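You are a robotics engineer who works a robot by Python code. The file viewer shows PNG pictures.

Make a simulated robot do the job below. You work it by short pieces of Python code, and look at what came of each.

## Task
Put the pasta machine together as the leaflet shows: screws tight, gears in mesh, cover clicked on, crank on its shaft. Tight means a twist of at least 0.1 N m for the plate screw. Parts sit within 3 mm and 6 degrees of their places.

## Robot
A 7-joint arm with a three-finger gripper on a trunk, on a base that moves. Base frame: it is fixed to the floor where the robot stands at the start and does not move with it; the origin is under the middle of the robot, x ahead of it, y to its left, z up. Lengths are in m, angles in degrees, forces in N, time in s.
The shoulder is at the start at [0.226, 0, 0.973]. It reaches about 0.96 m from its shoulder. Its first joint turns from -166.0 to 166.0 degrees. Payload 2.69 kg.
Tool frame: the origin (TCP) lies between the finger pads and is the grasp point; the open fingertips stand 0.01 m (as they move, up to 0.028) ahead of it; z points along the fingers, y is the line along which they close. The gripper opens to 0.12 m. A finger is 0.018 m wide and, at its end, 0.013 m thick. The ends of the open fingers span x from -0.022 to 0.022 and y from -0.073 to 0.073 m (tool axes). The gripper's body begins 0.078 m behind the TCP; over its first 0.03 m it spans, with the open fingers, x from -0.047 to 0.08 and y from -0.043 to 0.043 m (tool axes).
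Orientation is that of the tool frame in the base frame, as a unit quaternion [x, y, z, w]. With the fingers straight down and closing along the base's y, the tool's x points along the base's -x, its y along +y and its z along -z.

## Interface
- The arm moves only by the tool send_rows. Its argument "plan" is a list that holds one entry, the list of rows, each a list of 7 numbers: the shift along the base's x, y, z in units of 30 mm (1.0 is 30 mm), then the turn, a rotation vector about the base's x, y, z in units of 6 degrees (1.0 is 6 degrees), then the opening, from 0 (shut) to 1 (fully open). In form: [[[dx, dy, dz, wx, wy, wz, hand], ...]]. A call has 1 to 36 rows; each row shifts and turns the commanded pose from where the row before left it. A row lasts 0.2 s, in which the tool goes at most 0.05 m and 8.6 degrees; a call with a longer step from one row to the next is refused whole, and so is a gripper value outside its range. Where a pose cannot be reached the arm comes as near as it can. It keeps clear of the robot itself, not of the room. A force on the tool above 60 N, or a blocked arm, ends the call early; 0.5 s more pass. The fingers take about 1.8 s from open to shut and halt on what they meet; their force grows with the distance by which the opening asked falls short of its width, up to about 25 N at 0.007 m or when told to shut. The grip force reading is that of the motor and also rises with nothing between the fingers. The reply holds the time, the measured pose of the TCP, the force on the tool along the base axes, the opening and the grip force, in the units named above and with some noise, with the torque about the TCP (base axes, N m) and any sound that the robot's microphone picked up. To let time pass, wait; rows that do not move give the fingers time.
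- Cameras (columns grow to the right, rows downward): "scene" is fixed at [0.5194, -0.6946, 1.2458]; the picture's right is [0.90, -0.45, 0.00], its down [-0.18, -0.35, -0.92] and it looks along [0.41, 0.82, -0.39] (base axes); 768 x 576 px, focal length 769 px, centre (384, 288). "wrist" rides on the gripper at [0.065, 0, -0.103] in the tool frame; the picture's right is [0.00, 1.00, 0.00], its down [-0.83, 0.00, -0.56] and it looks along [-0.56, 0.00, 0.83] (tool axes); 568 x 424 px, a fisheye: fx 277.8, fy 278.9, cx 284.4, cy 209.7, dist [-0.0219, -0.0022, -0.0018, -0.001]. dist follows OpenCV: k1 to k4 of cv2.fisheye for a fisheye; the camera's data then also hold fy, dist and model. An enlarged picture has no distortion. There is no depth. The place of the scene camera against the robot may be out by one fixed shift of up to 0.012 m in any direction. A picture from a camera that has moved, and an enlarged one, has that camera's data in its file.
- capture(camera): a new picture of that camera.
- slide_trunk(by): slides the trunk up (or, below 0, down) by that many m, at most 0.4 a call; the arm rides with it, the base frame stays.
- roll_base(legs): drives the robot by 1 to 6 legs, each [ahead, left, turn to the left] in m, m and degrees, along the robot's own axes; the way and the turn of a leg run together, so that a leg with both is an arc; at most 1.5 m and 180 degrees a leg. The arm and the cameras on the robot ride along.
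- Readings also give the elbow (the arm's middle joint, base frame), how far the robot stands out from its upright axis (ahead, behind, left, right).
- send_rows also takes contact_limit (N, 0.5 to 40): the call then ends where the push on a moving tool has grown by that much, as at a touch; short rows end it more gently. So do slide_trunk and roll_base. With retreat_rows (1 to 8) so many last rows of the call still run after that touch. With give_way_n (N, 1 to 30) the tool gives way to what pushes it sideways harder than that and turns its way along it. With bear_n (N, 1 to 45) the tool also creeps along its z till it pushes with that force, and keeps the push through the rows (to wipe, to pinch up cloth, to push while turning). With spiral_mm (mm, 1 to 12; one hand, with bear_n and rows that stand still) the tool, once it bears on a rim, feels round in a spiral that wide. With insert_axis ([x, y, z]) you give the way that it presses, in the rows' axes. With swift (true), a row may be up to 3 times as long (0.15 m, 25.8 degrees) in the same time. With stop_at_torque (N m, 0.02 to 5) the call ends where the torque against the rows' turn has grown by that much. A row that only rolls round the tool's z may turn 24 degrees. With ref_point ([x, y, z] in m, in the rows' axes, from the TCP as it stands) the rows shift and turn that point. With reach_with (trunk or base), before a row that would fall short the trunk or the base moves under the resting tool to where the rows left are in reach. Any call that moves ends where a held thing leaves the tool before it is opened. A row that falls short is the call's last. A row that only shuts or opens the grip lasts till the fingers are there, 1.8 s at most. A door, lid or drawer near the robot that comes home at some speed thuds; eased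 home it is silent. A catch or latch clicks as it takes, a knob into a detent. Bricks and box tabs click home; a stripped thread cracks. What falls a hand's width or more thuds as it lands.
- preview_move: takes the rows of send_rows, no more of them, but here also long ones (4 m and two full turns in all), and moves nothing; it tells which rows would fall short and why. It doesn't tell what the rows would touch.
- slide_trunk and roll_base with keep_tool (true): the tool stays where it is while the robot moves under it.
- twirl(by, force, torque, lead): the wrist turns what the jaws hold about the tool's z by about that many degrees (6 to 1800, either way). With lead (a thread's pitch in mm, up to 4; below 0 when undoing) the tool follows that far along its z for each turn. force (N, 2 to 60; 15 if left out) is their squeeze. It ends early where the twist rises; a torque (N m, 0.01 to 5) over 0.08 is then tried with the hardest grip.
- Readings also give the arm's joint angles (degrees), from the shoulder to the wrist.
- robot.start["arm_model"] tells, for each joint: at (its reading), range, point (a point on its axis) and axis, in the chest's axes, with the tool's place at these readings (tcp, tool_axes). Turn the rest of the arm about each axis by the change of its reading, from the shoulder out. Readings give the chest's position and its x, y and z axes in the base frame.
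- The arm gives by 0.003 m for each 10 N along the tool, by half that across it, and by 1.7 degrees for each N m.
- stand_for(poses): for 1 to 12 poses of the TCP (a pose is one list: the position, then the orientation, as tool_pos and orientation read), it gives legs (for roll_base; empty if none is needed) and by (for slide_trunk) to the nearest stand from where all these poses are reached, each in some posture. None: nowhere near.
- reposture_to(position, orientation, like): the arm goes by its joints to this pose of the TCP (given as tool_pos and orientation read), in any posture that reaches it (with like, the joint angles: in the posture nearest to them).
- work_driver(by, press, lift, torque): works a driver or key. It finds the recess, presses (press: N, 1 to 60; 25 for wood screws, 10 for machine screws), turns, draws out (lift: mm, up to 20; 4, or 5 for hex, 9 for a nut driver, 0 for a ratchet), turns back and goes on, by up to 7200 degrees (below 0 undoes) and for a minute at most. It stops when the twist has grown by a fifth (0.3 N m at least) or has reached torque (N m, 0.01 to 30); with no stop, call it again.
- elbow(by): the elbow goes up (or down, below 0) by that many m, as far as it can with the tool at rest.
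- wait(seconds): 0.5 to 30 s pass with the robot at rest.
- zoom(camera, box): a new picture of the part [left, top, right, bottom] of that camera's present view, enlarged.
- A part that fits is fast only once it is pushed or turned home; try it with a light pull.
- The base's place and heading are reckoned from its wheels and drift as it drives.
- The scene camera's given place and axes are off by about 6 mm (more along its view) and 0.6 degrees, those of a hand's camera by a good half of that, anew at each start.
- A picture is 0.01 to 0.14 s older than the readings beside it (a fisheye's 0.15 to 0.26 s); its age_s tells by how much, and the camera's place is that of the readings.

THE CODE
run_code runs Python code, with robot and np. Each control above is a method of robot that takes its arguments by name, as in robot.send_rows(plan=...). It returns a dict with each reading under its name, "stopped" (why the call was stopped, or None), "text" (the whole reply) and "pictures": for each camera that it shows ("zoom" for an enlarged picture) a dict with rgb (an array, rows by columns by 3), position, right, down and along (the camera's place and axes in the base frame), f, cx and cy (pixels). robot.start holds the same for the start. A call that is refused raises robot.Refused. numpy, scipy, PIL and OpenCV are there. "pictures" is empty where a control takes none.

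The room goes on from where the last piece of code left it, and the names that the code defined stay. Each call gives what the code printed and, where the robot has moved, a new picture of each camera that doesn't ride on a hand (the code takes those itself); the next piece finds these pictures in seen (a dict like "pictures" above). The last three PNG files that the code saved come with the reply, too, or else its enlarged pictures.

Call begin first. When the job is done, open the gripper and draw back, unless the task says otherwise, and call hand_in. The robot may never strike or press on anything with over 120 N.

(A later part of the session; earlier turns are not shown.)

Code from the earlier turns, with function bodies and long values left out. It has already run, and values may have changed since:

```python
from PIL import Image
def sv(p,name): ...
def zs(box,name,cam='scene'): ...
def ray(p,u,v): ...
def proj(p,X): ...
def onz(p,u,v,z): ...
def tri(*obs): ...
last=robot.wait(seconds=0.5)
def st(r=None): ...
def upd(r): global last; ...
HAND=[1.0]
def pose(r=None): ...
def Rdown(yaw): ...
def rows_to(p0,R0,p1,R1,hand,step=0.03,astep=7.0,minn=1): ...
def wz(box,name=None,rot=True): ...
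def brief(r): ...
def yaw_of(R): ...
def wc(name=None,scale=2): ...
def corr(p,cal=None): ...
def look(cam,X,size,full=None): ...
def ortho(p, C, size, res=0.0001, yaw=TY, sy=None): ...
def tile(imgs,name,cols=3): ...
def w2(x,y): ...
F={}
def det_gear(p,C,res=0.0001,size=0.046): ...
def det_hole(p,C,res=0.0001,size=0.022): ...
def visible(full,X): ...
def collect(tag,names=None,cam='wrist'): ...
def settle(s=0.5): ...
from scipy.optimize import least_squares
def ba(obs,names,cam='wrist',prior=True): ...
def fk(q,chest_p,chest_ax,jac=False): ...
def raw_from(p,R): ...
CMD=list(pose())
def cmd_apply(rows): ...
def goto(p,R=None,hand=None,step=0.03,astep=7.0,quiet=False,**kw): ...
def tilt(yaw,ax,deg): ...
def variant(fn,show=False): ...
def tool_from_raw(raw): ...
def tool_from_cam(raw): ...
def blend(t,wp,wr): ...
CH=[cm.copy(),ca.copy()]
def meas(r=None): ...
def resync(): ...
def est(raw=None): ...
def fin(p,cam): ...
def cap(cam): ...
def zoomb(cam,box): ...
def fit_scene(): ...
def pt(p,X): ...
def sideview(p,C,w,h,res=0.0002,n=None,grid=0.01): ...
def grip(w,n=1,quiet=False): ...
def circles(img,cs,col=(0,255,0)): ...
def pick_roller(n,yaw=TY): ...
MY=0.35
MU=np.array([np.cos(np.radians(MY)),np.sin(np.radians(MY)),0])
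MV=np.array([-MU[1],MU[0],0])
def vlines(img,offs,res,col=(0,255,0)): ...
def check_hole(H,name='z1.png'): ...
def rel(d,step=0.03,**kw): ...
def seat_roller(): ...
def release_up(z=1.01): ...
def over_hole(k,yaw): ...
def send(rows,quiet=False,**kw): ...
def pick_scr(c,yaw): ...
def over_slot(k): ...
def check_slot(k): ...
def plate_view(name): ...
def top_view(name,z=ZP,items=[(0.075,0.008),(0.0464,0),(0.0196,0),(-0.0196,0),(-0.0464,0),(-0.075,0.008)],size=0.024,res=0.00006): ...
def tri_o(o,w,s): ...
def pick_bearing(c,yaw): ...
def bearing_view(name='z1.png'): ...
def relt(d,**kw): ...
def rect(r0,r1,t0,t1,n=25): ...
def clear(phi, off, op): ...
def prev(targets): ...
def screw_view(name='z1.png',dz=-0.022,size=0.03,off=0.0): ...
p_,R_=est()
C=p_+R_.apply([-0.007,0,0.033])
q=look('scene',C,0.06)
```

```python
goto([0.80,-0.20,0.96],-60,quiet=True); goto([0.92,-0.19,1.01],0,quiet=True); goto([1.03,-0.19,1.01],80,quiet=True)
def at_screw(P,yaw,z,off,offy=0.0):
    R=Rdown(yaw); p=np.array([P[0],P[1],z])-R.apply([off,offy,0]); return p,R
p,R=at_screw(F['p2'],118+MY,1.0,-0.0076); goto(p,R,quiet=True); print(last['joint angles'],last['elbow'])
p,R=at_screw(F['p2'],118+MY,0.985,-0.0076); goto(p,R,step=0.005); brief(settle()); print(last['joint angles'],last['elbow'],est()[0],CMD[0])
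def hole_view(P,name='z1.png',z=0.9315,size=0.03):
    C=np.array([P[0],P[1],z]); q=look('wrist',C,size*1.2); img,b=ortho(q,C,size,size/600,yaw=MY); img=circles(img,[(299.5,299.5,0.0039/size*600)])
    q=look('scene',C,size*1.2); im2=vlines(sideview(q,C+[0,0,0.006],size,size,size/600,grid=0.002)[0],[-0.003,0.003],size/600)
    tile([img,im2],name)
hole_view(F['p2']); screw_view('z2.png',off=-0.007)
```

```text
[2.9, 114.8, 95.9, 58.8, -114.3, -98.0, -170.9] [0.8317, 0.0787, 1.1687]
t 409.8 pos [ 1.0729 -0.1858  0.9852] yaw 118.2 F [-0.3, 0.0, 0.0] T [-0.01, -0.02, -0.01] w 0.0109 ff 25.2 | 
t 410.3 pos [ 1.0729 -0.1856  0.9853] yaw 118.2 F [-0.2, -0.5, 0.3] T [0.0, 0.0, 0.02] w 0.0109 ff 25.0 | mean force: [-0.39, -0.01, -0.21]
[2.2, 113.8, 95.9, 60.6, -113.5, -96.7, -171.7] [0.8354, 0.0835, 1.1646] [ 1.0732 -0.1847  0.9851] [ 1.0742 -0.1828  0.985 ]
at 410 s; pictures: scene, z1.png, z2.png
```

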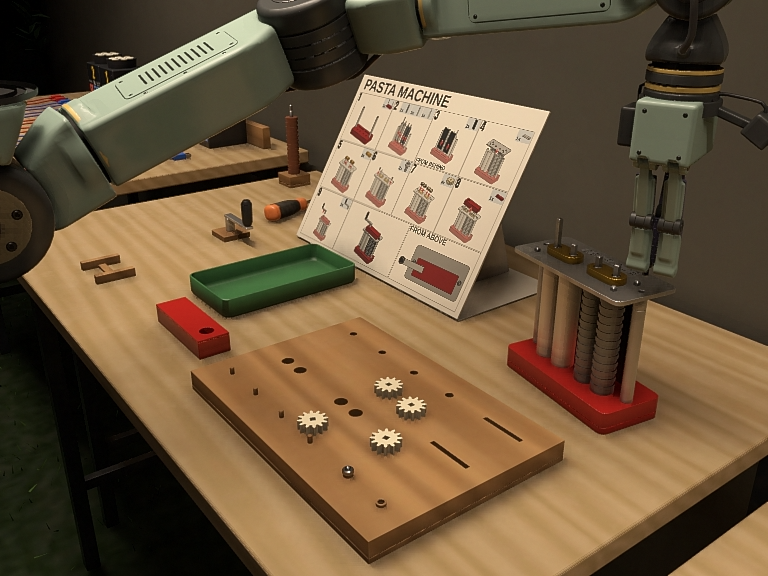

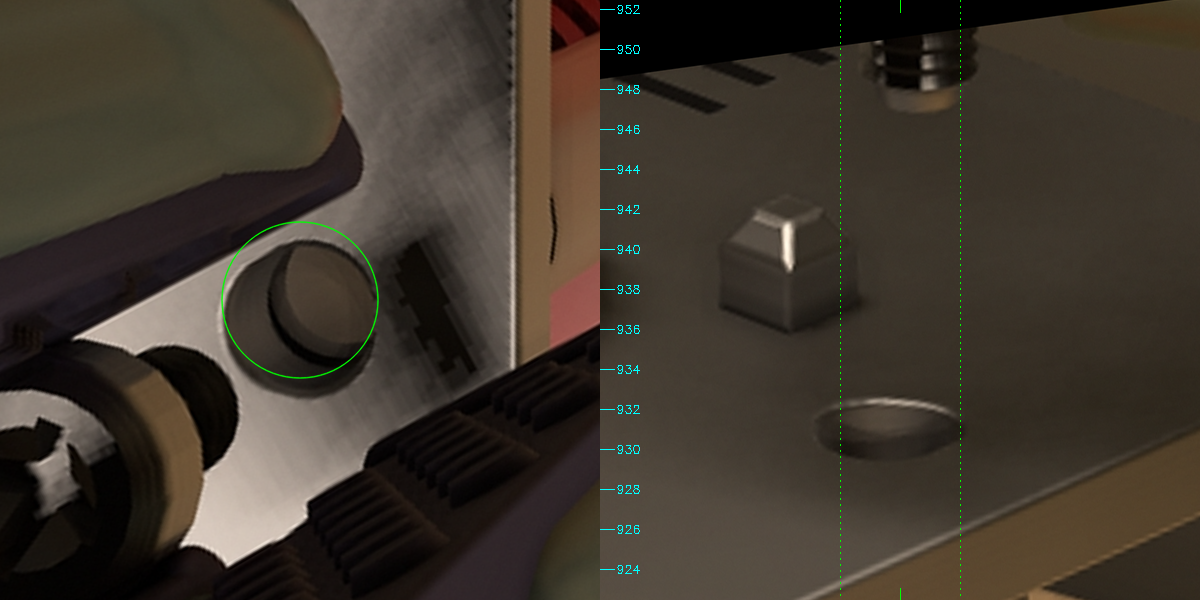

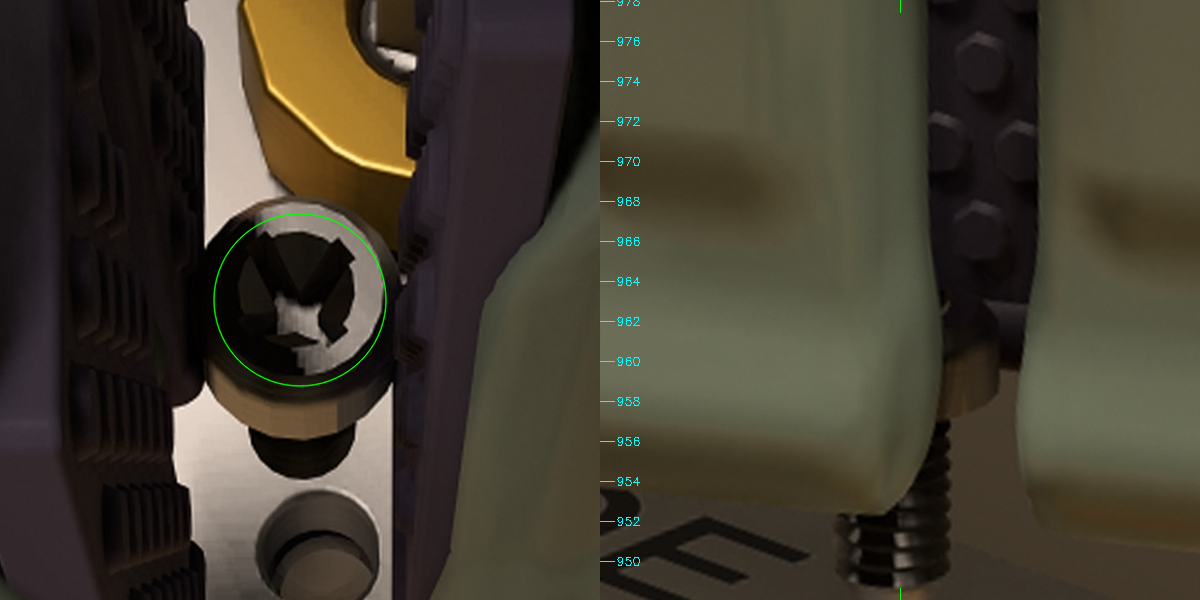

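```python
def ik(p,R,q0,fixj=None,val=None):
    def res(q):
        pp,RR=fk(q,CH[0],CH[1]); o=list((pp-p)*1000)+list(np.degrees((RR*R.inv()).as_rotvec())*3)
        if fixj is not None: o.append(q[fixj]-val)
        return np.r_[o,(q-q0)*1e-3]
    s=least_squares(res,np.array(q0,float)); return s.x,np.abs(s.fun[:6]).max()
q0=np.array(last['joint angles']); p,R=at_screw(F['p2'],123+MY,0.96,-0.007)
for v in (100,106,112,118,122):
    q,e=ik(p,R,q0,1,v); print(q.round(1),round(e,2),fk(q,CH[0],CH[1],True)[3][3])
```

```text
[   1.8  100.    76.8   63.2  -93.2 -106.2 -180.4] 0.0 [0.8572 0.0884 1.093 ]
[   0.9  106.    86.5   63.2 -102.9 -100.2 -179.5] 0.0 [0.8495 0.092  1.1238]
[   1.   112.    96.3   63.2 -112.4  -94.5 -177.7] 0.0 [0.8394 0.0897 1.1538]
[   2.4  118.   106.9   63.2 -122.3  -89.1 -174.9] 0.0 [0.827  0.0814 1.1825]
[   4.1  122.   114.7   63.2 -129.4  -85.6 -172.4] 0.0 [0.8174 0.0723 1.2008]
at 410 s; pictures: none, as the robot has not moved
```

```python
def ortho_tool(q,Xt,size,res,sy=None):
    # picture in the tool frame: up = -x tool, left = +y tool ; Xt = centre in tool frame
    c=corr(dict(q,raw=raw_from(np.zeros(3),Rdown(0))))
    C=Rdown(0).apply(Xt); img,b=ortho(c,C,size,res,yaw=0,sy=sy)
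    return img,(lambda j,i:Rdown(0).inv().apply(b(j,i)))
def look_tool(Xt,size):
    full=cap('wrist'); p_,R_=full['tool']; return look('wrist',p_+R_.apply(Xt),size,full)
KR=np.array([1.0703,-0.1758,0.9315])
p,R=at_screw(KR,100+MY,0.985,-0.0076); goto(p,R,quiet=True); resync()
p,R=at_screw(KR,112+MY,0.985,-0.0076); goto(p,R,quiet=True)
p,R=at_screw(KR,112+MY,0.9705,-0.0076); goto(p,R,step=0.003); brief(settle()); print(last['joint angles'],est()[0],CMD[0])
def tip_view(P,off,name='z1.png',size=0.03):
    dz=est()[0][2]-0.9315; Xt=np.array([off,0,dz]); q=look_tool(Xt,size*1.3); img,b=ortho_tool(q,Xt,size,size/600); img=circles(img,[(299.5,299.5,0.0039/size*600)])
    C=np.array([P[0],P[1],0.9315+0.004]); q=look('scene',C,size*1.4); im2=vlines(sideview(q,C,size,size,size/600,grid=0.002)[0],[-0.003,0.003],size/600)
    tile([img,im2],name); print('dz',dz)
tip_view(KR,-0.0077)
```

```text
t 413.6 pos [ 1.0726 -0.1828  0.97  ] yaw 112.3 F [0.2, 0.3, 0.2] T [-0.01, -0.02, 0.01] w 0.0109 ff 24.7 | 
t 414.1 pos [ 1.0727 -0.1829  0.9699] yaw 112.3 F [0.2, 0.0, -0.9] T [0.01, -0.01, 0.02] w 0.0109 ff 25.4 | mean force: [0.06, -0.33, 0.11]
[1.2, 112.2, 95.1, 62.5, -112.2, -95.8, -166.6] [ 1.0728 -0.1828  0.97  ] [ 1.0732 -0.1828  0.9705]
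dz 0.03850768534924898
at 414 s; pictures: scene, z1.png
```

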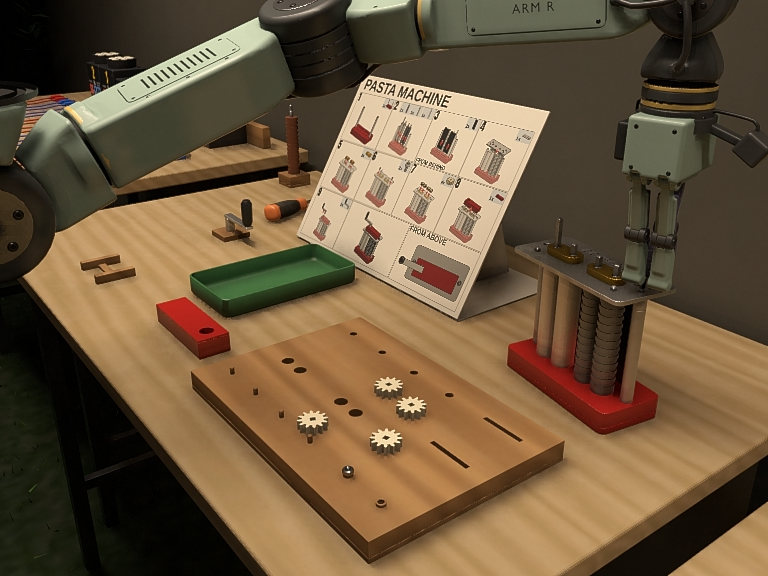

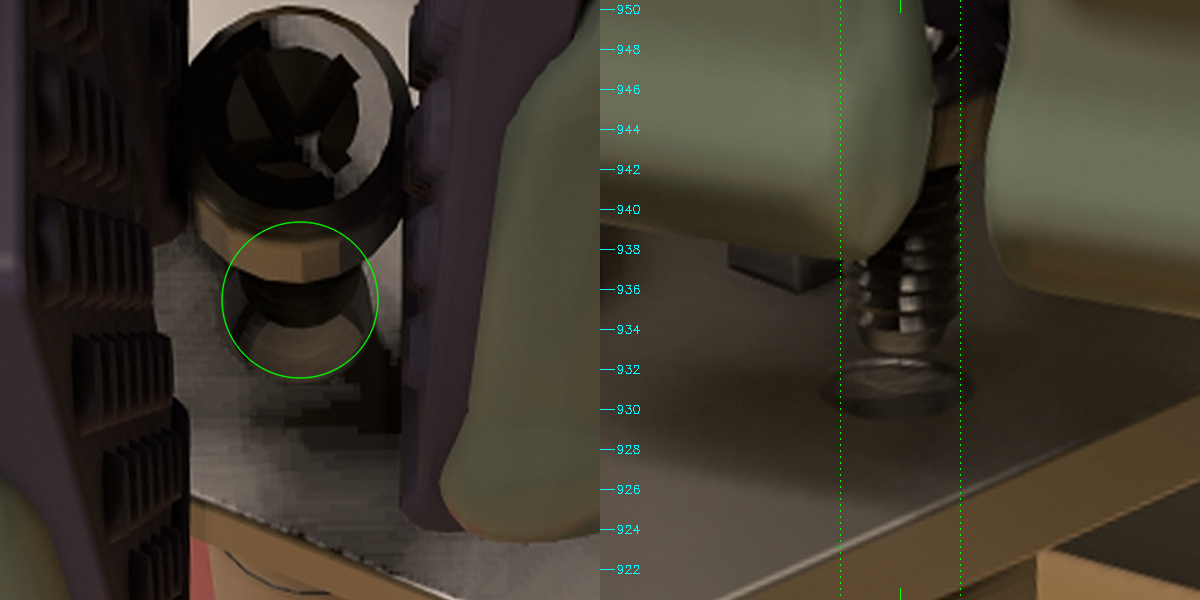

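```python
p=CMD[0].copy()
r=goto([p[0]-0.0001,p[1]+0.0001,0.959],step=0.0008,contact_limit=2.5); brief(settle()); print(est()[0],CMD[0])
def sview(P,name='z1.png',off=-0.007,size=0.036):
    Xt=np.array([off,-0.0002,0.022]); q=look_tool(Xt,size*1.3); img,b=ortho_tool(q,Xt,size,size/600); img=circles(img,[(299.5,299.5,0.0043/size*600)])
    C=np.array([P[0],P[1],0.9315+0.006]); q=look('scene',C,size*1.4); im2=vlines(sideview(q,C,size,size,size/600,grid=0.002)[0],[-0.00535,0.00535],size/600)
    tile([img,im2],name)
sview(KR)
```

```text
t 417.2 pos [ 1.0727 -0.183   0.9625] yaw 112.3 F [0.1, 1.6, -0.6] T [0.05, 0.03, 0.06] w 0.0109 ff 24.7 | stopped in row 13: the force on the tool changed by as much as was asked; the commanded pose now lies on the row's line, as far along as the tool got
t 417.7 pos [ 1.0727 -0.183   0.9625] yaw 112.3 F [-0.7, 1.1, 0.3] T [0.0, 0.0, 0.05] w 0.0109 ff 24.8 | mean force: [-0.29, 0.42, 0.32]
[ 1.0729 -0.1827  0.9617] [ 1.0731 -0.1828  0.9617]
at 418 s; pictures: scene, z1.png
```

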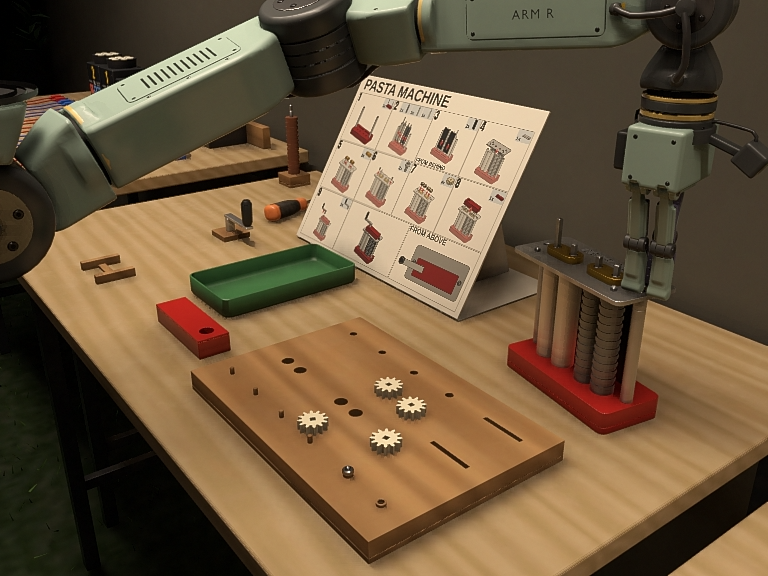

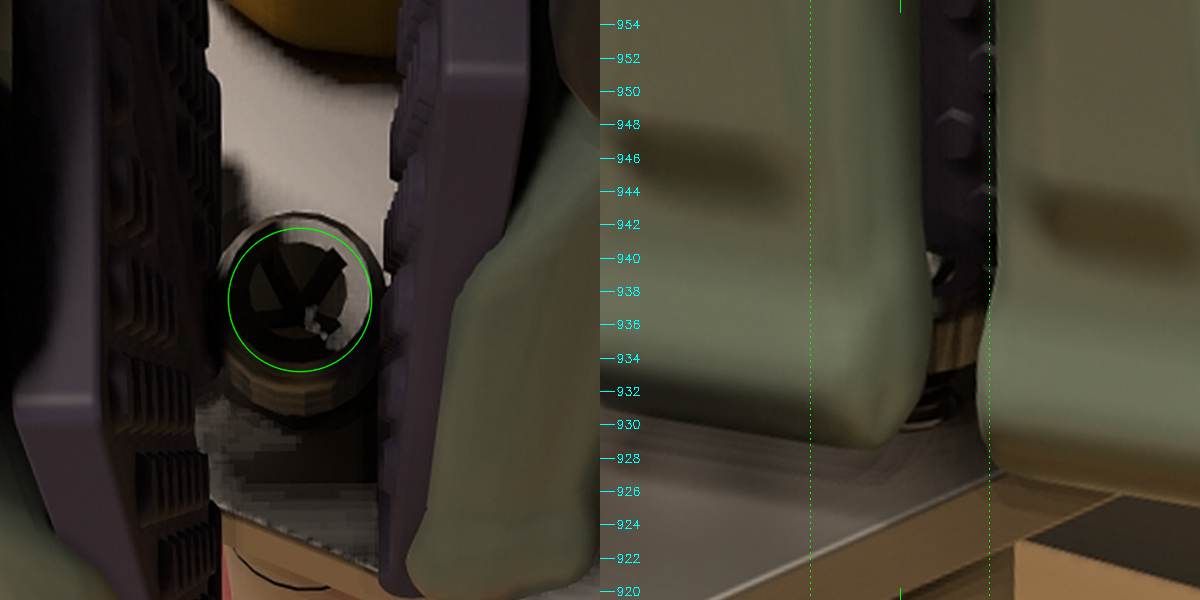

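```python
def path_rows(wps):
    p0,R0=CMD; rows=[]
    for p,R,h in wps:
        dp=np.asarray(p)-p0; rv=np.degrees((R*R0.inv()).as_rotvec())
        if np.linalg.norm(dp)<1e-7 and np.linalg.norm(rv)<1e-5: dp=dp*0; rv=rv*0
        rows.append([*(dp/0.03).tolist(),*(rv/6).tolist(),float(h)]); p0,R0=np.asarray(p),R
    return rows
def send_raw(rows,**kw):
    # no filtering of the commanded pose: keeps the local frame steady
    r=upd(robot.send_rows(plan=[rows],**kw)); HAND[0]=rows[-1][6]
    if r['stopped'] or 'short' in r['text']: brief(r); resync(); return r
    cmd_apply(rows); return r
def avg(n=4):
    T=[];Fo=[]
    for i in range(n):
        r=upd(robot.wait(seconds=0.5)); T.append(r['torque']); Fo.append(r['mean force'])
    return np.mean(Fo,0),np.mean(T,0)
def twist(Fo,T,K):
    d=np.array([*(CMD[0]-K)[:2],0]); return T[2]+np.cross(d,Fo)[2]
K=CMD[0]+CMD[1].apply([-0.00745,0,0]); print(K)
z=CMD[0][2]-0.0005
Y0,Y1=112+MY,85+MY
wps=[(*at_screw(K,Y0,z,-0.00745),0)]+[(*at_screw(K,y,z,-0.00745),0) for y in np.linspace(Y0,Y1,8)[1:]]
r=send_raw(path_rows(wps)); brief(r); Fo,T=avg(); print(Fo,T,twist(Fo,T,K))
sview(KR)
```

```text
[ 1.0703 -0.1759  0.9617]
t 419.8 pos [ 1.0695 -0.183   0.9617] yaw 85.2 F [-0.1, 0.6, 2.5] T [0.0, 0.03, -0.03] w 0.0109 ff 24.9 | 
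[0.7175 0.65   2.5375] [ 0.02  -0.025 -0.02 ] -0.015064794645869673
at 422 s; pictures: scene, z1.png
```

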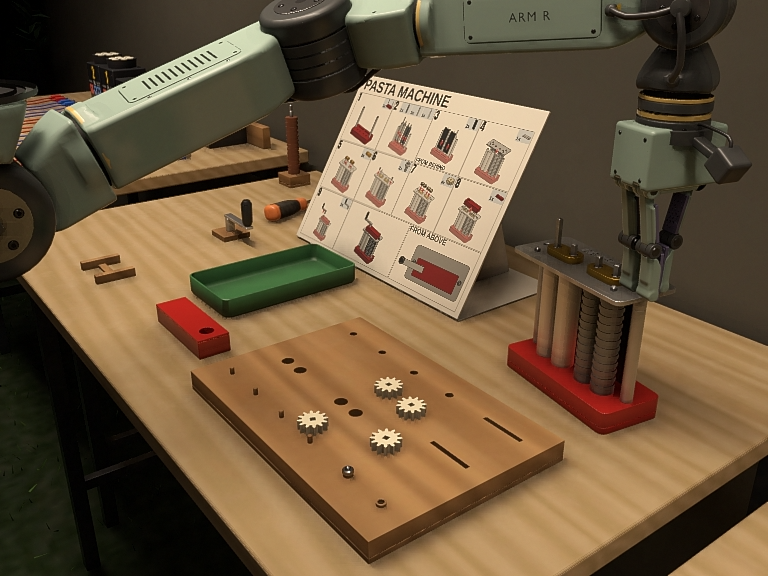

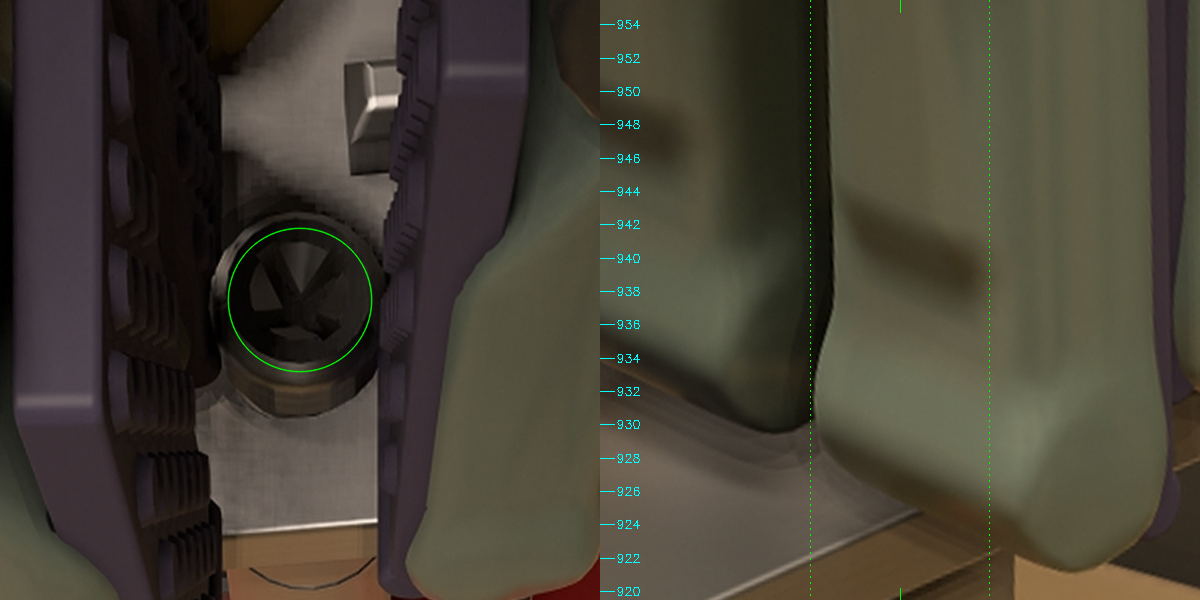

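```python
HO_=0.0144/0.12
STK={'n':1}
def back(K,z,off,Y0,Y1,lift=0.005):
    p,R=CMD
    wps=[(p,R,HO_),(p,R,HO_),(*at_screw(K,Y1,z+lift*0.5,off),HO_),(*at_screw(K,Y1,z+lift,off),HO_)]
    wps+=[(*at_screw(K,y,z+lift,off),HO_) for y in np.linspace(Y1,Y0,6)[1:]]
    wps+=[(*at_screw(K,Y0,z+lift*0.6,off),HO_),(*at_screw(K,Y0,z+lift*0.25,off),HO_),(*at_screw(K,Y0,z,off),HO_)]
    rows=path_rows(wps); r=send_raw(rows[:2]); return send_raw(rows[2:])
def turn(K,z,off,Y0,Y1,press=0.0003,n=7,**kw):
    r=send_raw([[0,0,0,0,0,0,0]]); f0=r['force'];w=r['grip_width']
    if not 0.0095<w<0.012: print('bad width',w); return None
    wps=[(*at_screw(K,y,z-press*min(1,(i+1)/2),off),0) for i,y in enumerate(np.linspace(Y0,Y1,n+1)[1:])]
    r=send_raw(path_rows(wps),**kw); Fo,T=avg(2); STK['n']+=1
    print(STK['n'],'z %.4f'%z,'w',w,r['grip_width'],'F0',f0,'F',Fo.round(1),'tw %.3f'%twist(Fo,T,K))
    return r,Fo,twist(Fo,T,K)
def head_view(P,name='z1.png',lift=0.022):
    p,R=CMD[0].copy(),CMD[1]
    send_raw([[0,0,0,0,0,0,HO_]]*2); send_raw(rows_to(p,R,p+[0,0,lift],R,HO_,step=0.005)); settle()
    C=np.array([P[0],P[1],0.9315+0.004]); q=look('scene',C,0.035); im2=vlines(sideview(q,C,0.024,0.02,0.00004,grid=0.001)[0],[-0.00535,0.00535],0.00004)
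    q=look('wrist',C+[0,0,0.003],0.03); img,b=ortho(q,C+[0,0,0.003],0.02,0.00004,yaw=MY)
    tile([im2,img],name)
z=0.9617
head_view(KR,'z0.png')
for i in range(6):
    if i==0:
        p,R=at_screw(K,Y1,z+0.005,-0.007); send_raw(rows_to(*CMD,p,R,HO_,step=0.005))
    back(K,z,-0.007,Y0,Y1)
    o=turn(K,z,-0.007,Y0,Y1,press=0.0005)
    if o is None or o[0]['stopped'] or np.linalg.norm(o[1][:2])>4: break
head_view(KR)
```

```text
2 z 0.9617 w 0.0105 0.0105 F0 [0.7, 0.1, 0.0] F [ 2.4 -2.4  0.4] tw 0.023
3 z 0.9617 w 0.0111 0.0105 F0 [-0.4, -0.5, -0.5] F [ 1.4 -0.7  0.5] tw 0.025
4 z 0.9617 w 0.0111 0.0111 F0 [0.9, 0.8, -0.1] F [0.8 3.  0.5] tw 0.019
5 z 0.9617 w 0.0104 0.0104 F0 [0.4, 0.1, -0.2] F [1.1 2.5 0.7] tw -0.008
6 z 0.9617 w 0.0106 0.0106 F0 [0.9, 0.6, 0.2] F [3.1 1.1 2.2] tw -0.024
7 z 0.9617 w 0.0108 0.0103 F0 [2.4, 0.3, -0.1] F [ 2.2 -1.4  0.6] tw 0.021
at 469 s; pictures: scene, z0.png, z1.png
```

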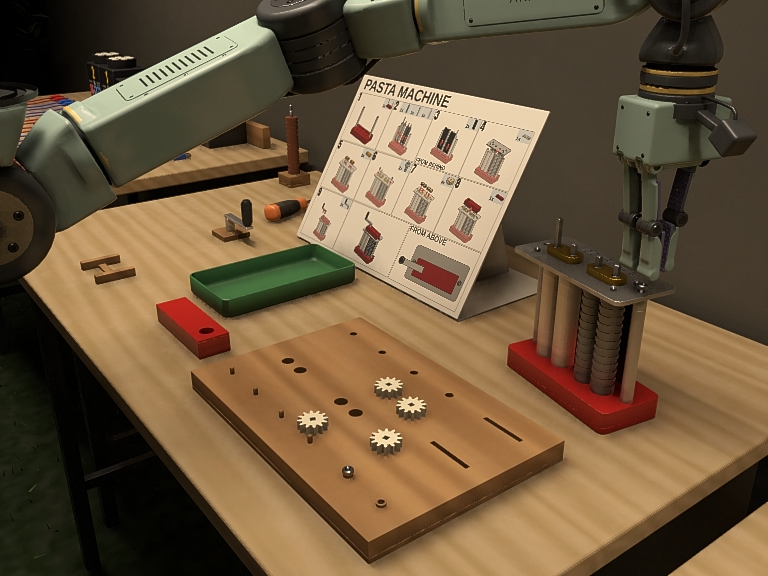

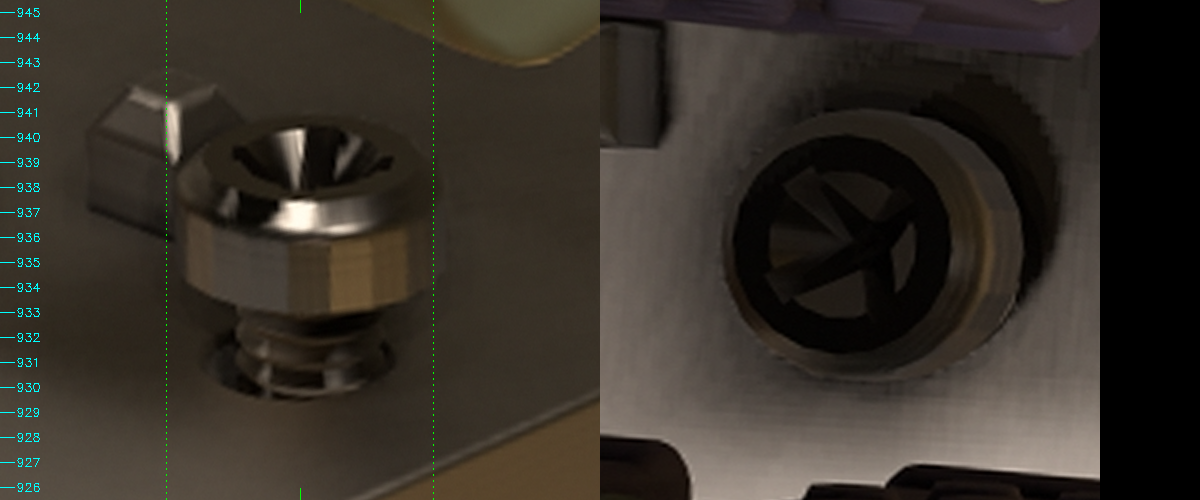

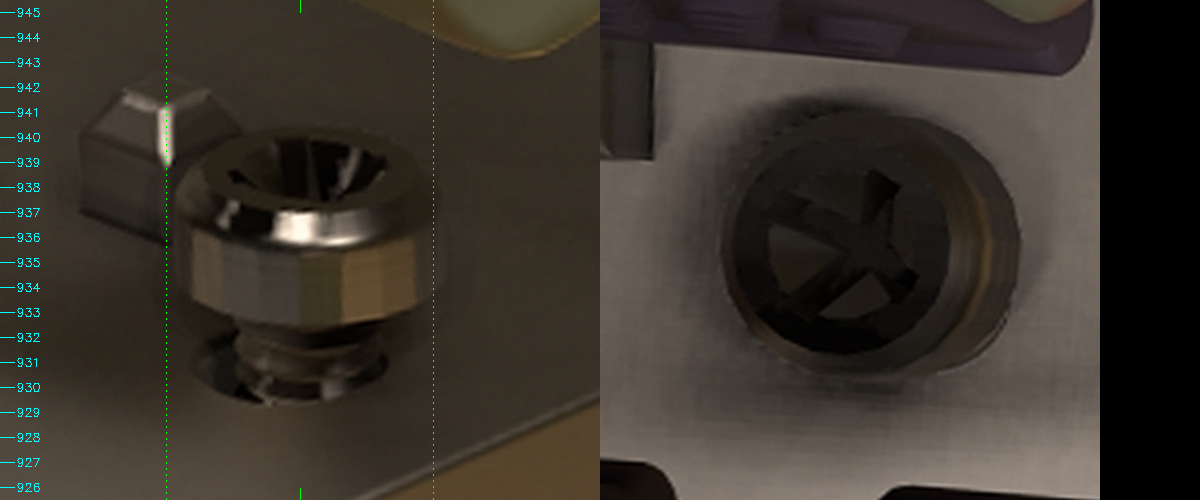

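```python
OFF=-0.0075; K=K+np.array([0.0002,0,0]); z=0.9612
p,R=at_screw(K,Y1,z+0.005,OFF); send_raw(rows_to(*CMD,p,R,HO_,step=0.005))
back(K,z,OFF,Y0,Y1); r=send_raw([[0,0,0,0,0,0,0]]); print(r['grip_width'],avg(2))
ims=[]
C=KR+MV*0.0137-MU*0.0239+[0,0,0.004]
for y in (105,99,92,85):
    r=send_raw(path_rows([(*at_screw(K,y+MY,z,OFF),0)])); print(y,avg(2))
    q=look('scene',C,0.035); ims.append(sideview(q,C,0.03,0.02,0.00006,grid=0.002)[0])
STK['n']+=1
tile(ims,'z1.png',2); sview(KR,'z2.png',off=OFF,size=0.05)
```

```text
0.0108 (array([ 1.   ,  0.62 , -0.165]), array([ 0.   , -0.005, -0.035]))
105 (array([3.065, 0.615, 0.645]), array([ 0.035, -0.08 , -0.015]))
99 (array([ 3.49, -0.05,  0.21]), array([ 0.005, -0.04 ,  0.015]))
92 (array([0.82 , 0.19 , 0.345]), array([-0.025,  0.01 ,  0.015]))
85 (array([ 1.22 , -1.83 ,  0.625]), array([-0.04 , -0.035,  0.   ]))
at 481 s; pictures: scene, z1.png, z2.png
```

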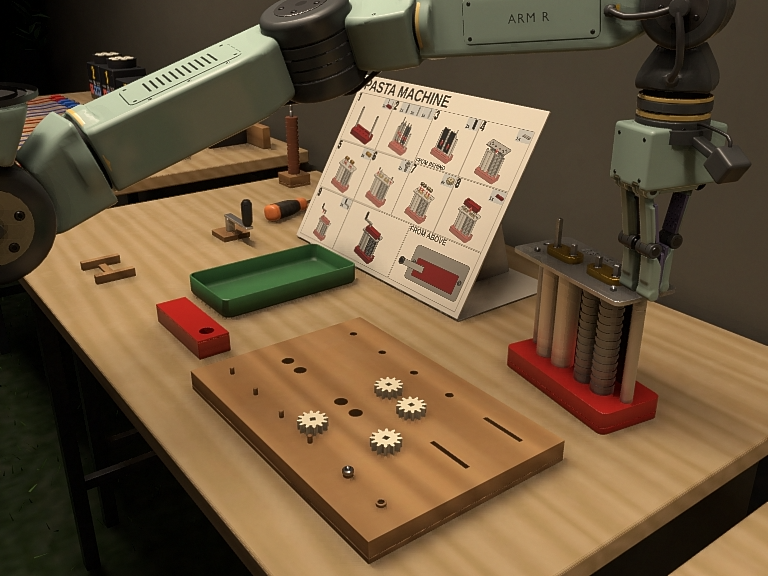

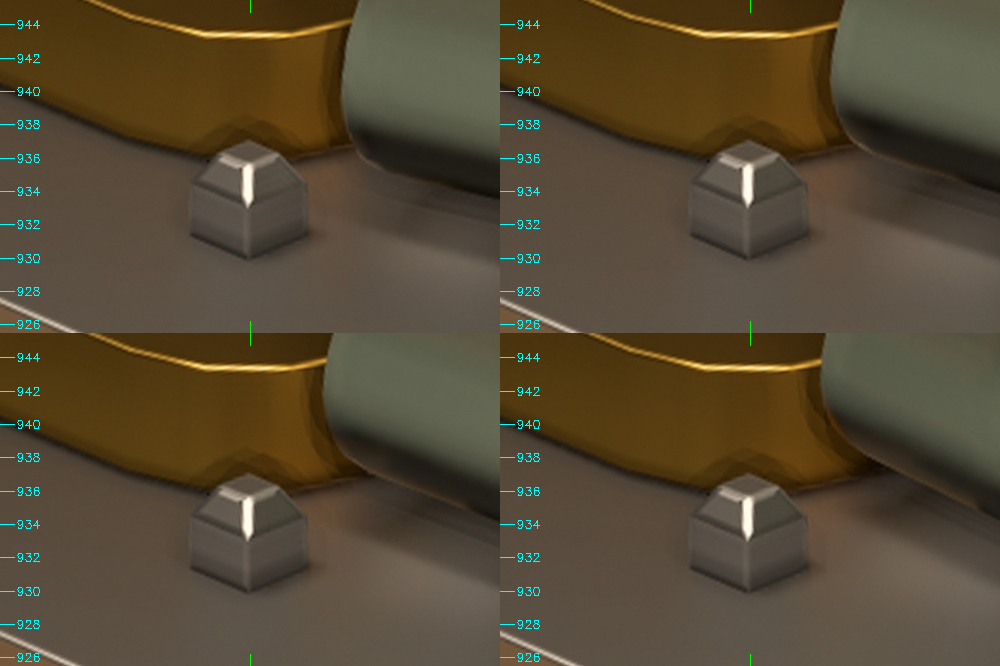

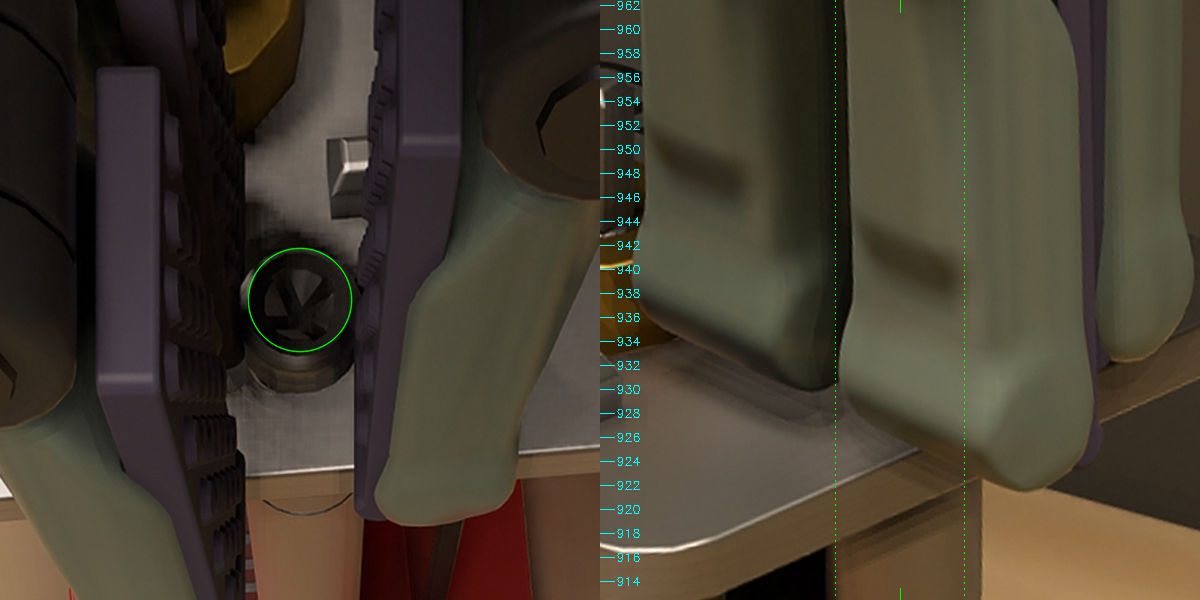

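```python
K=K+np.array([0.0002,0,0]); Y1=86.5+MY
def strokes(n,zmin,twmax=0.07):
    global K,z
    for i in range(n):
        z=max(zmin,z-abs(Y0-Y1)/360*0.001)
        r=back(K,z,OFF,Y0,Y1)
        if r['stopped']: return 'stopped'
        if np.linalg.norm(r['force'])>3: print('force on the way down',r['force']); return 'touch'
        o=turn(K,z,OFF,Y0,Y1,press=0.0001,n=6)
        if o is None or o[0]['stopped']: return 'bad'
        K[:2]+=np.clip(o[1][:2]*0.00003,-0.0001,0.0001)
        if np.linalg.norm(o[1][:2])>5.5: return 'force'
        if abs(o[2])>twmax: return 'tight'
    return 'done'
print(strokes(20,0.9592),K)
head_view(KR)
```

```text
9 z 0.9611 w 0.0105 0.0105 F0 [1.3, 0.4, 0.5] F [ 0.4 -0.3  0.1] tw 0.003
10 z 0.9611 w 0.0103 0.0103 F0 [0.5, -0.6, 0.2] F [3.5 1.  0.8] tw 0.011
11 z 0.9610 w 0.0108 0.0108 F0 [-0.2, 0.1, -0.4] F [0.9 2.6 0.4] tw 0.021
12 z 0.9609 w 0.0104 0.0104 F0 [1.2, 0.4, 0.8] F [3.6 0.7 0.8] tw -0.018
13 z 0.9608 w 0.0101 0.0101 F0 [0.8, -0.4, 0.1] F [ 0.3 -0.2 -0.1] tw 0.007
14 z 0.9608 w 0.0106 0.0106 F0 [-0.4, -0.7, 0.2] F [ 0. -0.  0.] tw 0.015
15 z 0.9607 w 0.0108 0.0108 F0 [0.6, 0.4, 0.9] F [-1.2  0.2  0.1] tw 0.016
16 z 0.9606 w 0.0107 0.0107 F0 [-0.6, 0.0, 0.4] F [-1.9  0.2  0. ] tw -0.009
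17 z 0.9606 w 0.0112 0.0112 F0 [0.8, -0.6, 0.3] F [ 0.  -0.3 -0.2] tw 0.000
18 z 0.9605 w 0.0108 0.0108 F0 [0.3, -0.3, -0.1] F [-0.  -0.8  0.2] tw -0.015
19 z 0.9604 w 0.01 0.01 F0 [0.5, -0.3, 0.1] F [ 0.2  0.8 -0.3] tw 0.001
20 z 0.9603 w 0.0104 0.0104 F0 [-0.9, -0.1, 0.7] F [ 0.9 -1.8 -0.1] tw -0.038
21 z 0.9603 w 0.0105 0.0105 F0 [2.2, 1.3, 0.4] F [0.2 1.2 0. ] tw -0.009
22 z 0.9602 w 0.0107 0.0107 F0 [0.1, 0.1, -0.6] F [ 1.2 -0.7 -0. ] tw 0.020
23 z 0.9601 w 0.011 0.011 F0 [-0.4, -0.8, 0.0] F [ 0.1 -0.   0.1] tw -0.010
24 z 0.9601 w 0.011 0.011 F0 [-0.5, 0.1, 0.3] F [-1.5 -0.2  0. ] tw 0.049
25 z 0.9600 w 0.0107 0.0107 F0 [-0.5, 0.9, 0.0] F [0.4 0.6 0.4] tw -0.052
26 z 0.9599 w 0.0104 0.0104 F0 [0.1, -0.8, 0.6] F [ 0.1 -0.4 -0.2] tw -0.014
27 z 0.9599 w 0.0104 0.0104 F0 [-1.2, 0.6, -0.3] F [-0.5 -0.1  0.1] tw -0.013
28 z 0.9598 w 0.0106 0.0106 F0 [1.2, 0.3, 0.9] F [-0.2 -0.7  0.3] tw -0.016
done [ 1.0709 -0.1758  0.9617]
at 615 s; pictures: scene, z1.png
```

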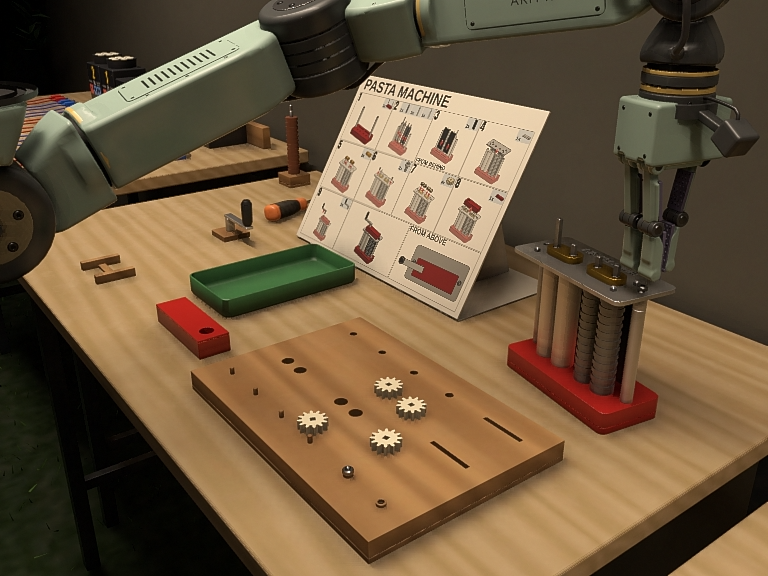

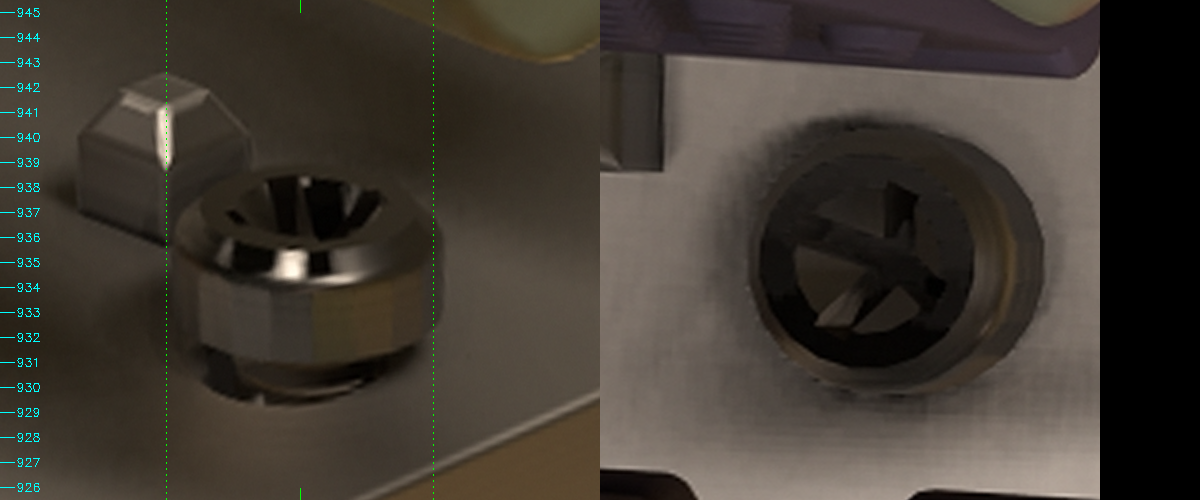

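```python
print(strokes(20,0.9592),K)
head_view(KR)
KRc=K.copy(); zR=z
```

```text
29 z 0.9597 w 0.0106 0.0106 F0 [0.6, 0.3, 0.7] F [-0.5 -0.1  0. ] tw 0.002
30 z 0.9596 w 0.0108 0.0108 F0 [0.5, 0.4, -0.1] F [-0.2  3.   0. ] tw -0.003
31 z 0.9596 w 0.0107 0.0107 F0 [-1.5, -0.3, -0.3] F [-0.1  2.6  0.5] tw -0.017
32 z 0.9595 w 0.0108 0.0104 F0 [0.5, -0.6, -0.1] F [ 0.7 -0.6  0.1] tw -0.004
33 z 0.9594 w 0.0107 0.0001 F0 [0.5, -0.2, 1.1] F [-0.1  0.3  2.6] tw 0.019
34 z 0.9594 w 0.0107 0.0107 F0 [0.4, -1.0, 0.5] F [ 1.3 -1.8  0.3] tw -0.004
35 z 0.9593 w 0.0101 0.0101 F0 [-1.5, 0.3, -0.9] F [1.3 0.3 0.2] tw 0.020
36 z 0.9592 w 0.0107 0.0001 F0 [0.6, 0.7, 0.7] F [-0.4 -0.1  2.8] tw -0.003
t 671.9 pos [ 1.0698 -0.1831  0.9629] yaw 90.0 F [0.4, -0.5, 0.4] T [0.01, -0.04, 0.0] w 0.0001 ff 20.7 | stopped in row 6: the held thing left the tool; the commanded pose is now the measured one
37 z 0.9592 w 0.011 0.0001 F0 [0.5, 0.0, -0.2] F [-0.3  0.2 -0.1] tw -0.012
bad [ 1.0709 -0.1757  0.9617]
at 676 s; pictures: scene, z1.png
```

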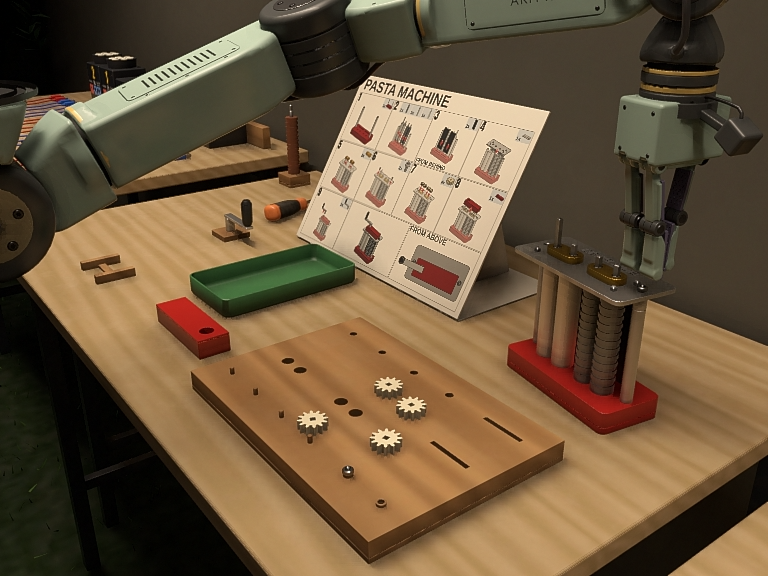

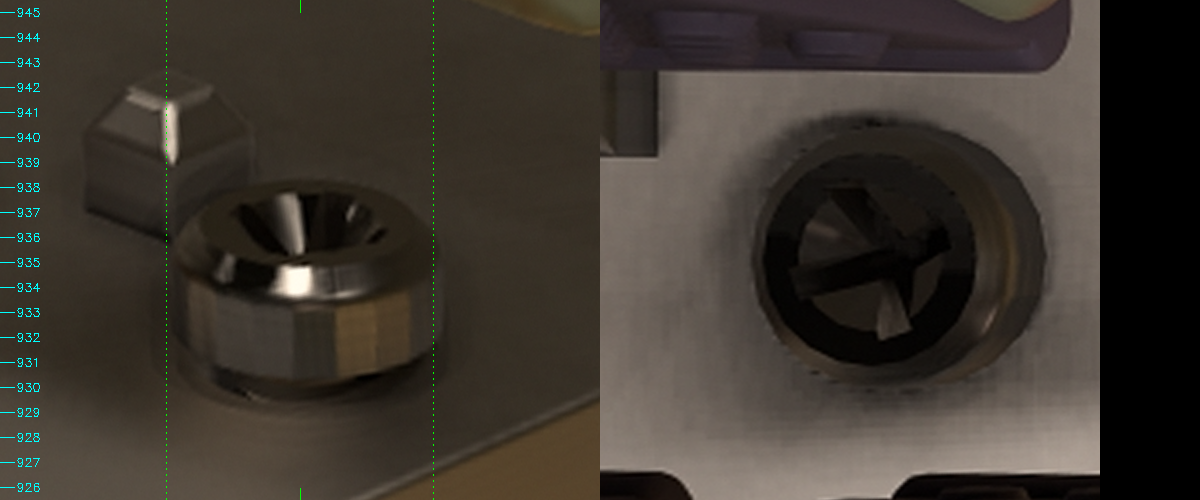

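```python
print(CMD[0],meas()[0],K)
OFF=-0.007
goto(*at_screw(K,100+MY,0.985,OFF),quiet=True);goto(*at_screw(K,Y0,0.985,OFF),quiet=True); goto(*at_screw(K,Y0,0.9625,OFF),step=0.003,quiet=True); settle()
sview(KR,'z0.png',off=OFF)
for zz in (0.961,0.960,0.959,0.9585,0.958,0.9575,0.957,0.956):
    send_raw(path_rows([(*at_screw(K,Y0,zz,OFF),HO_)])); Fo,T=avg(2); print(zz,Fo.round(2),meas()[0])
    if Fo[2]>2.5: break
sview(KR,'z1.png',off=OFF)
```

```text
[ 1.0699 -0.183   0.9842] [ 1.0697 -0.183   0.9837] [ 1.0709 -0.1757  0.9617]
0.961 [ 0.04 -0.09 -0.05] [ 1.0739 -0.1816  0.9605]
0.96 [ 0.38  0.15 -0.01] [ 1.0738 -0.1818  0.96  ]
0.959 [-0.04 -0.    0.22] [ 1.0742 -0.1818  0.9593]
0.9585 [-0.16 -0.04 -0.2 ] [ 1.0742 -0.1818  0.9593]
0.958 [ 0.3  -0.36  0.42] [ 1.0734 -0.1815  0.9576]
0.9575 [-0.09  0.02  0.26] [ 1.0734 -0.1815  0.9576]
0.957 [ 0.52 -0.24  2.39] [ 1.0736 -0.1814  0.9575]
0.956 [-1.76  0.95  4.35] [ 1.0739 -0.1812  0.9575]
at 691 s; pictures: scene, z0.png, z1.png
```

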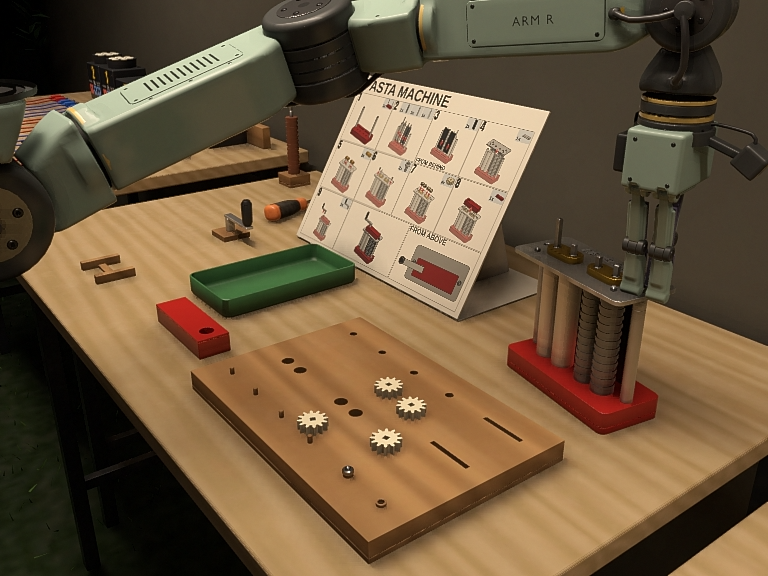

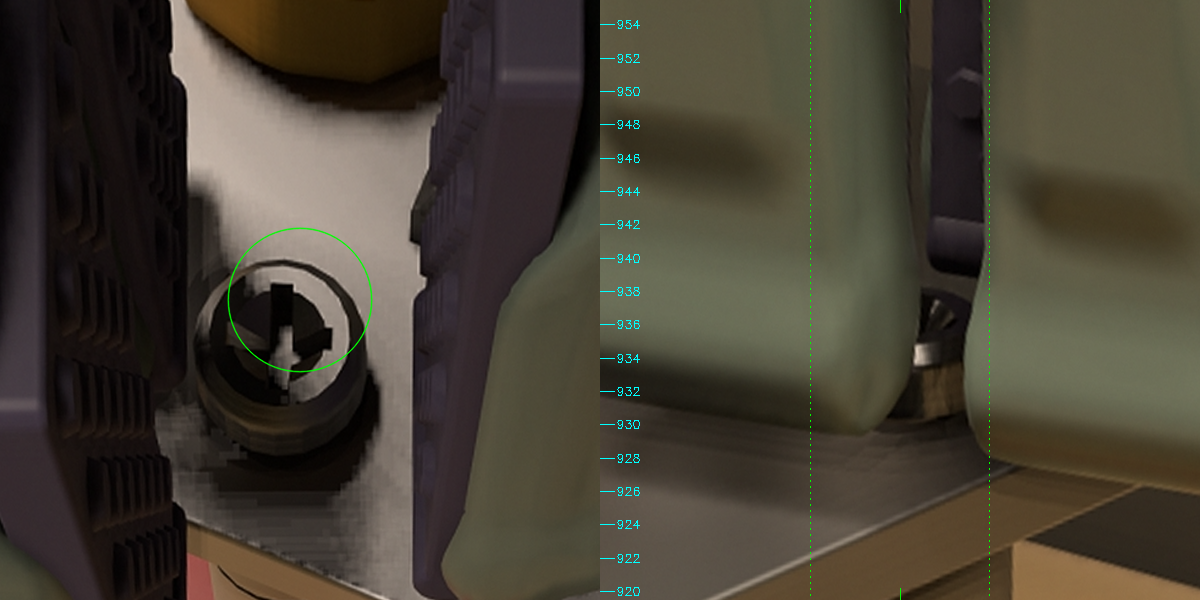

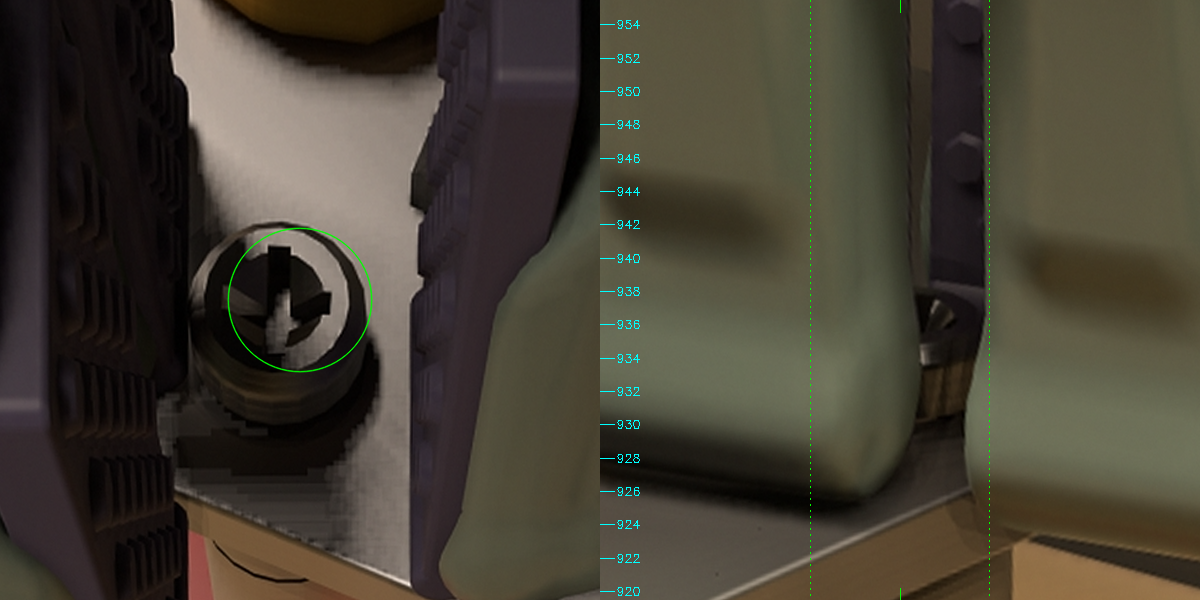

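```python
K=K+CMD[1].apply([0.0,0.0011,0]); K[2]=0; print(K)
send_raw(path_rows([(*at_screw(K,Y0,0.960,OFF),HO_)])); z=0.9576
send_raw(path_rows([(*at_screw(K,Y0,z,OFF),HO_)])); print(avg(2))
def hv():
    Xt=np.array([OFF,-0.0002,0.022]); q=look_tool(Xt,0.03); img,b=ortho_tool(q,Xt,0.02,0.00005); 
    img=np.clip((img/255.)**0.6*255,0,255).astype(np.uint8); return circles(img,[(199.5,199.5,86)])
ims=[hv()]
send_raw([[0,0,0,0,0,0,0]]); ims.append(hv()); print(avg(6),last['grip_width']); ims.append(hv())
o=turn(K,z,OFF,Y0,Y1,press=0.0001,n=6); ims.append(hv())
for i in range(2):
    back(K,z,OFF,Y0,Y1); ims.append(hv()); o=turn(K,z,OFF,Y0,Y1,press=0.0001,n=6); ims.append(hv())
tile(ims,'z1.png',4)
```

```text
[ 1.0699 -0.1761  0.    ]
(array([0.045, 0.095, 0.3  ]), array([0.005, 0.01 , 0.015]))
(array([0.6383, 0.09  , 1.9667]), array([ 0.0067, -0.0317, -0.0083])) 0.0104
38 z 0.9576 w 0.0104 0.0104 F0 [0.3, 0.5, 2.4] F [-2.2  0.1 -0.1] tw -0.006
39 z 0.9576 w 0.0102 0.0102 F0 [0.9, 0.0, -0.2] F [-2.2  0.   0.3] tw -0.026
40 z 0.9576 w 0.0109 0.0109 F0 [-0.2, 0.1, 0.7] F [-2.  0. -0.] tw 0.031
at 713 s; pictures: scene, z1.png
```

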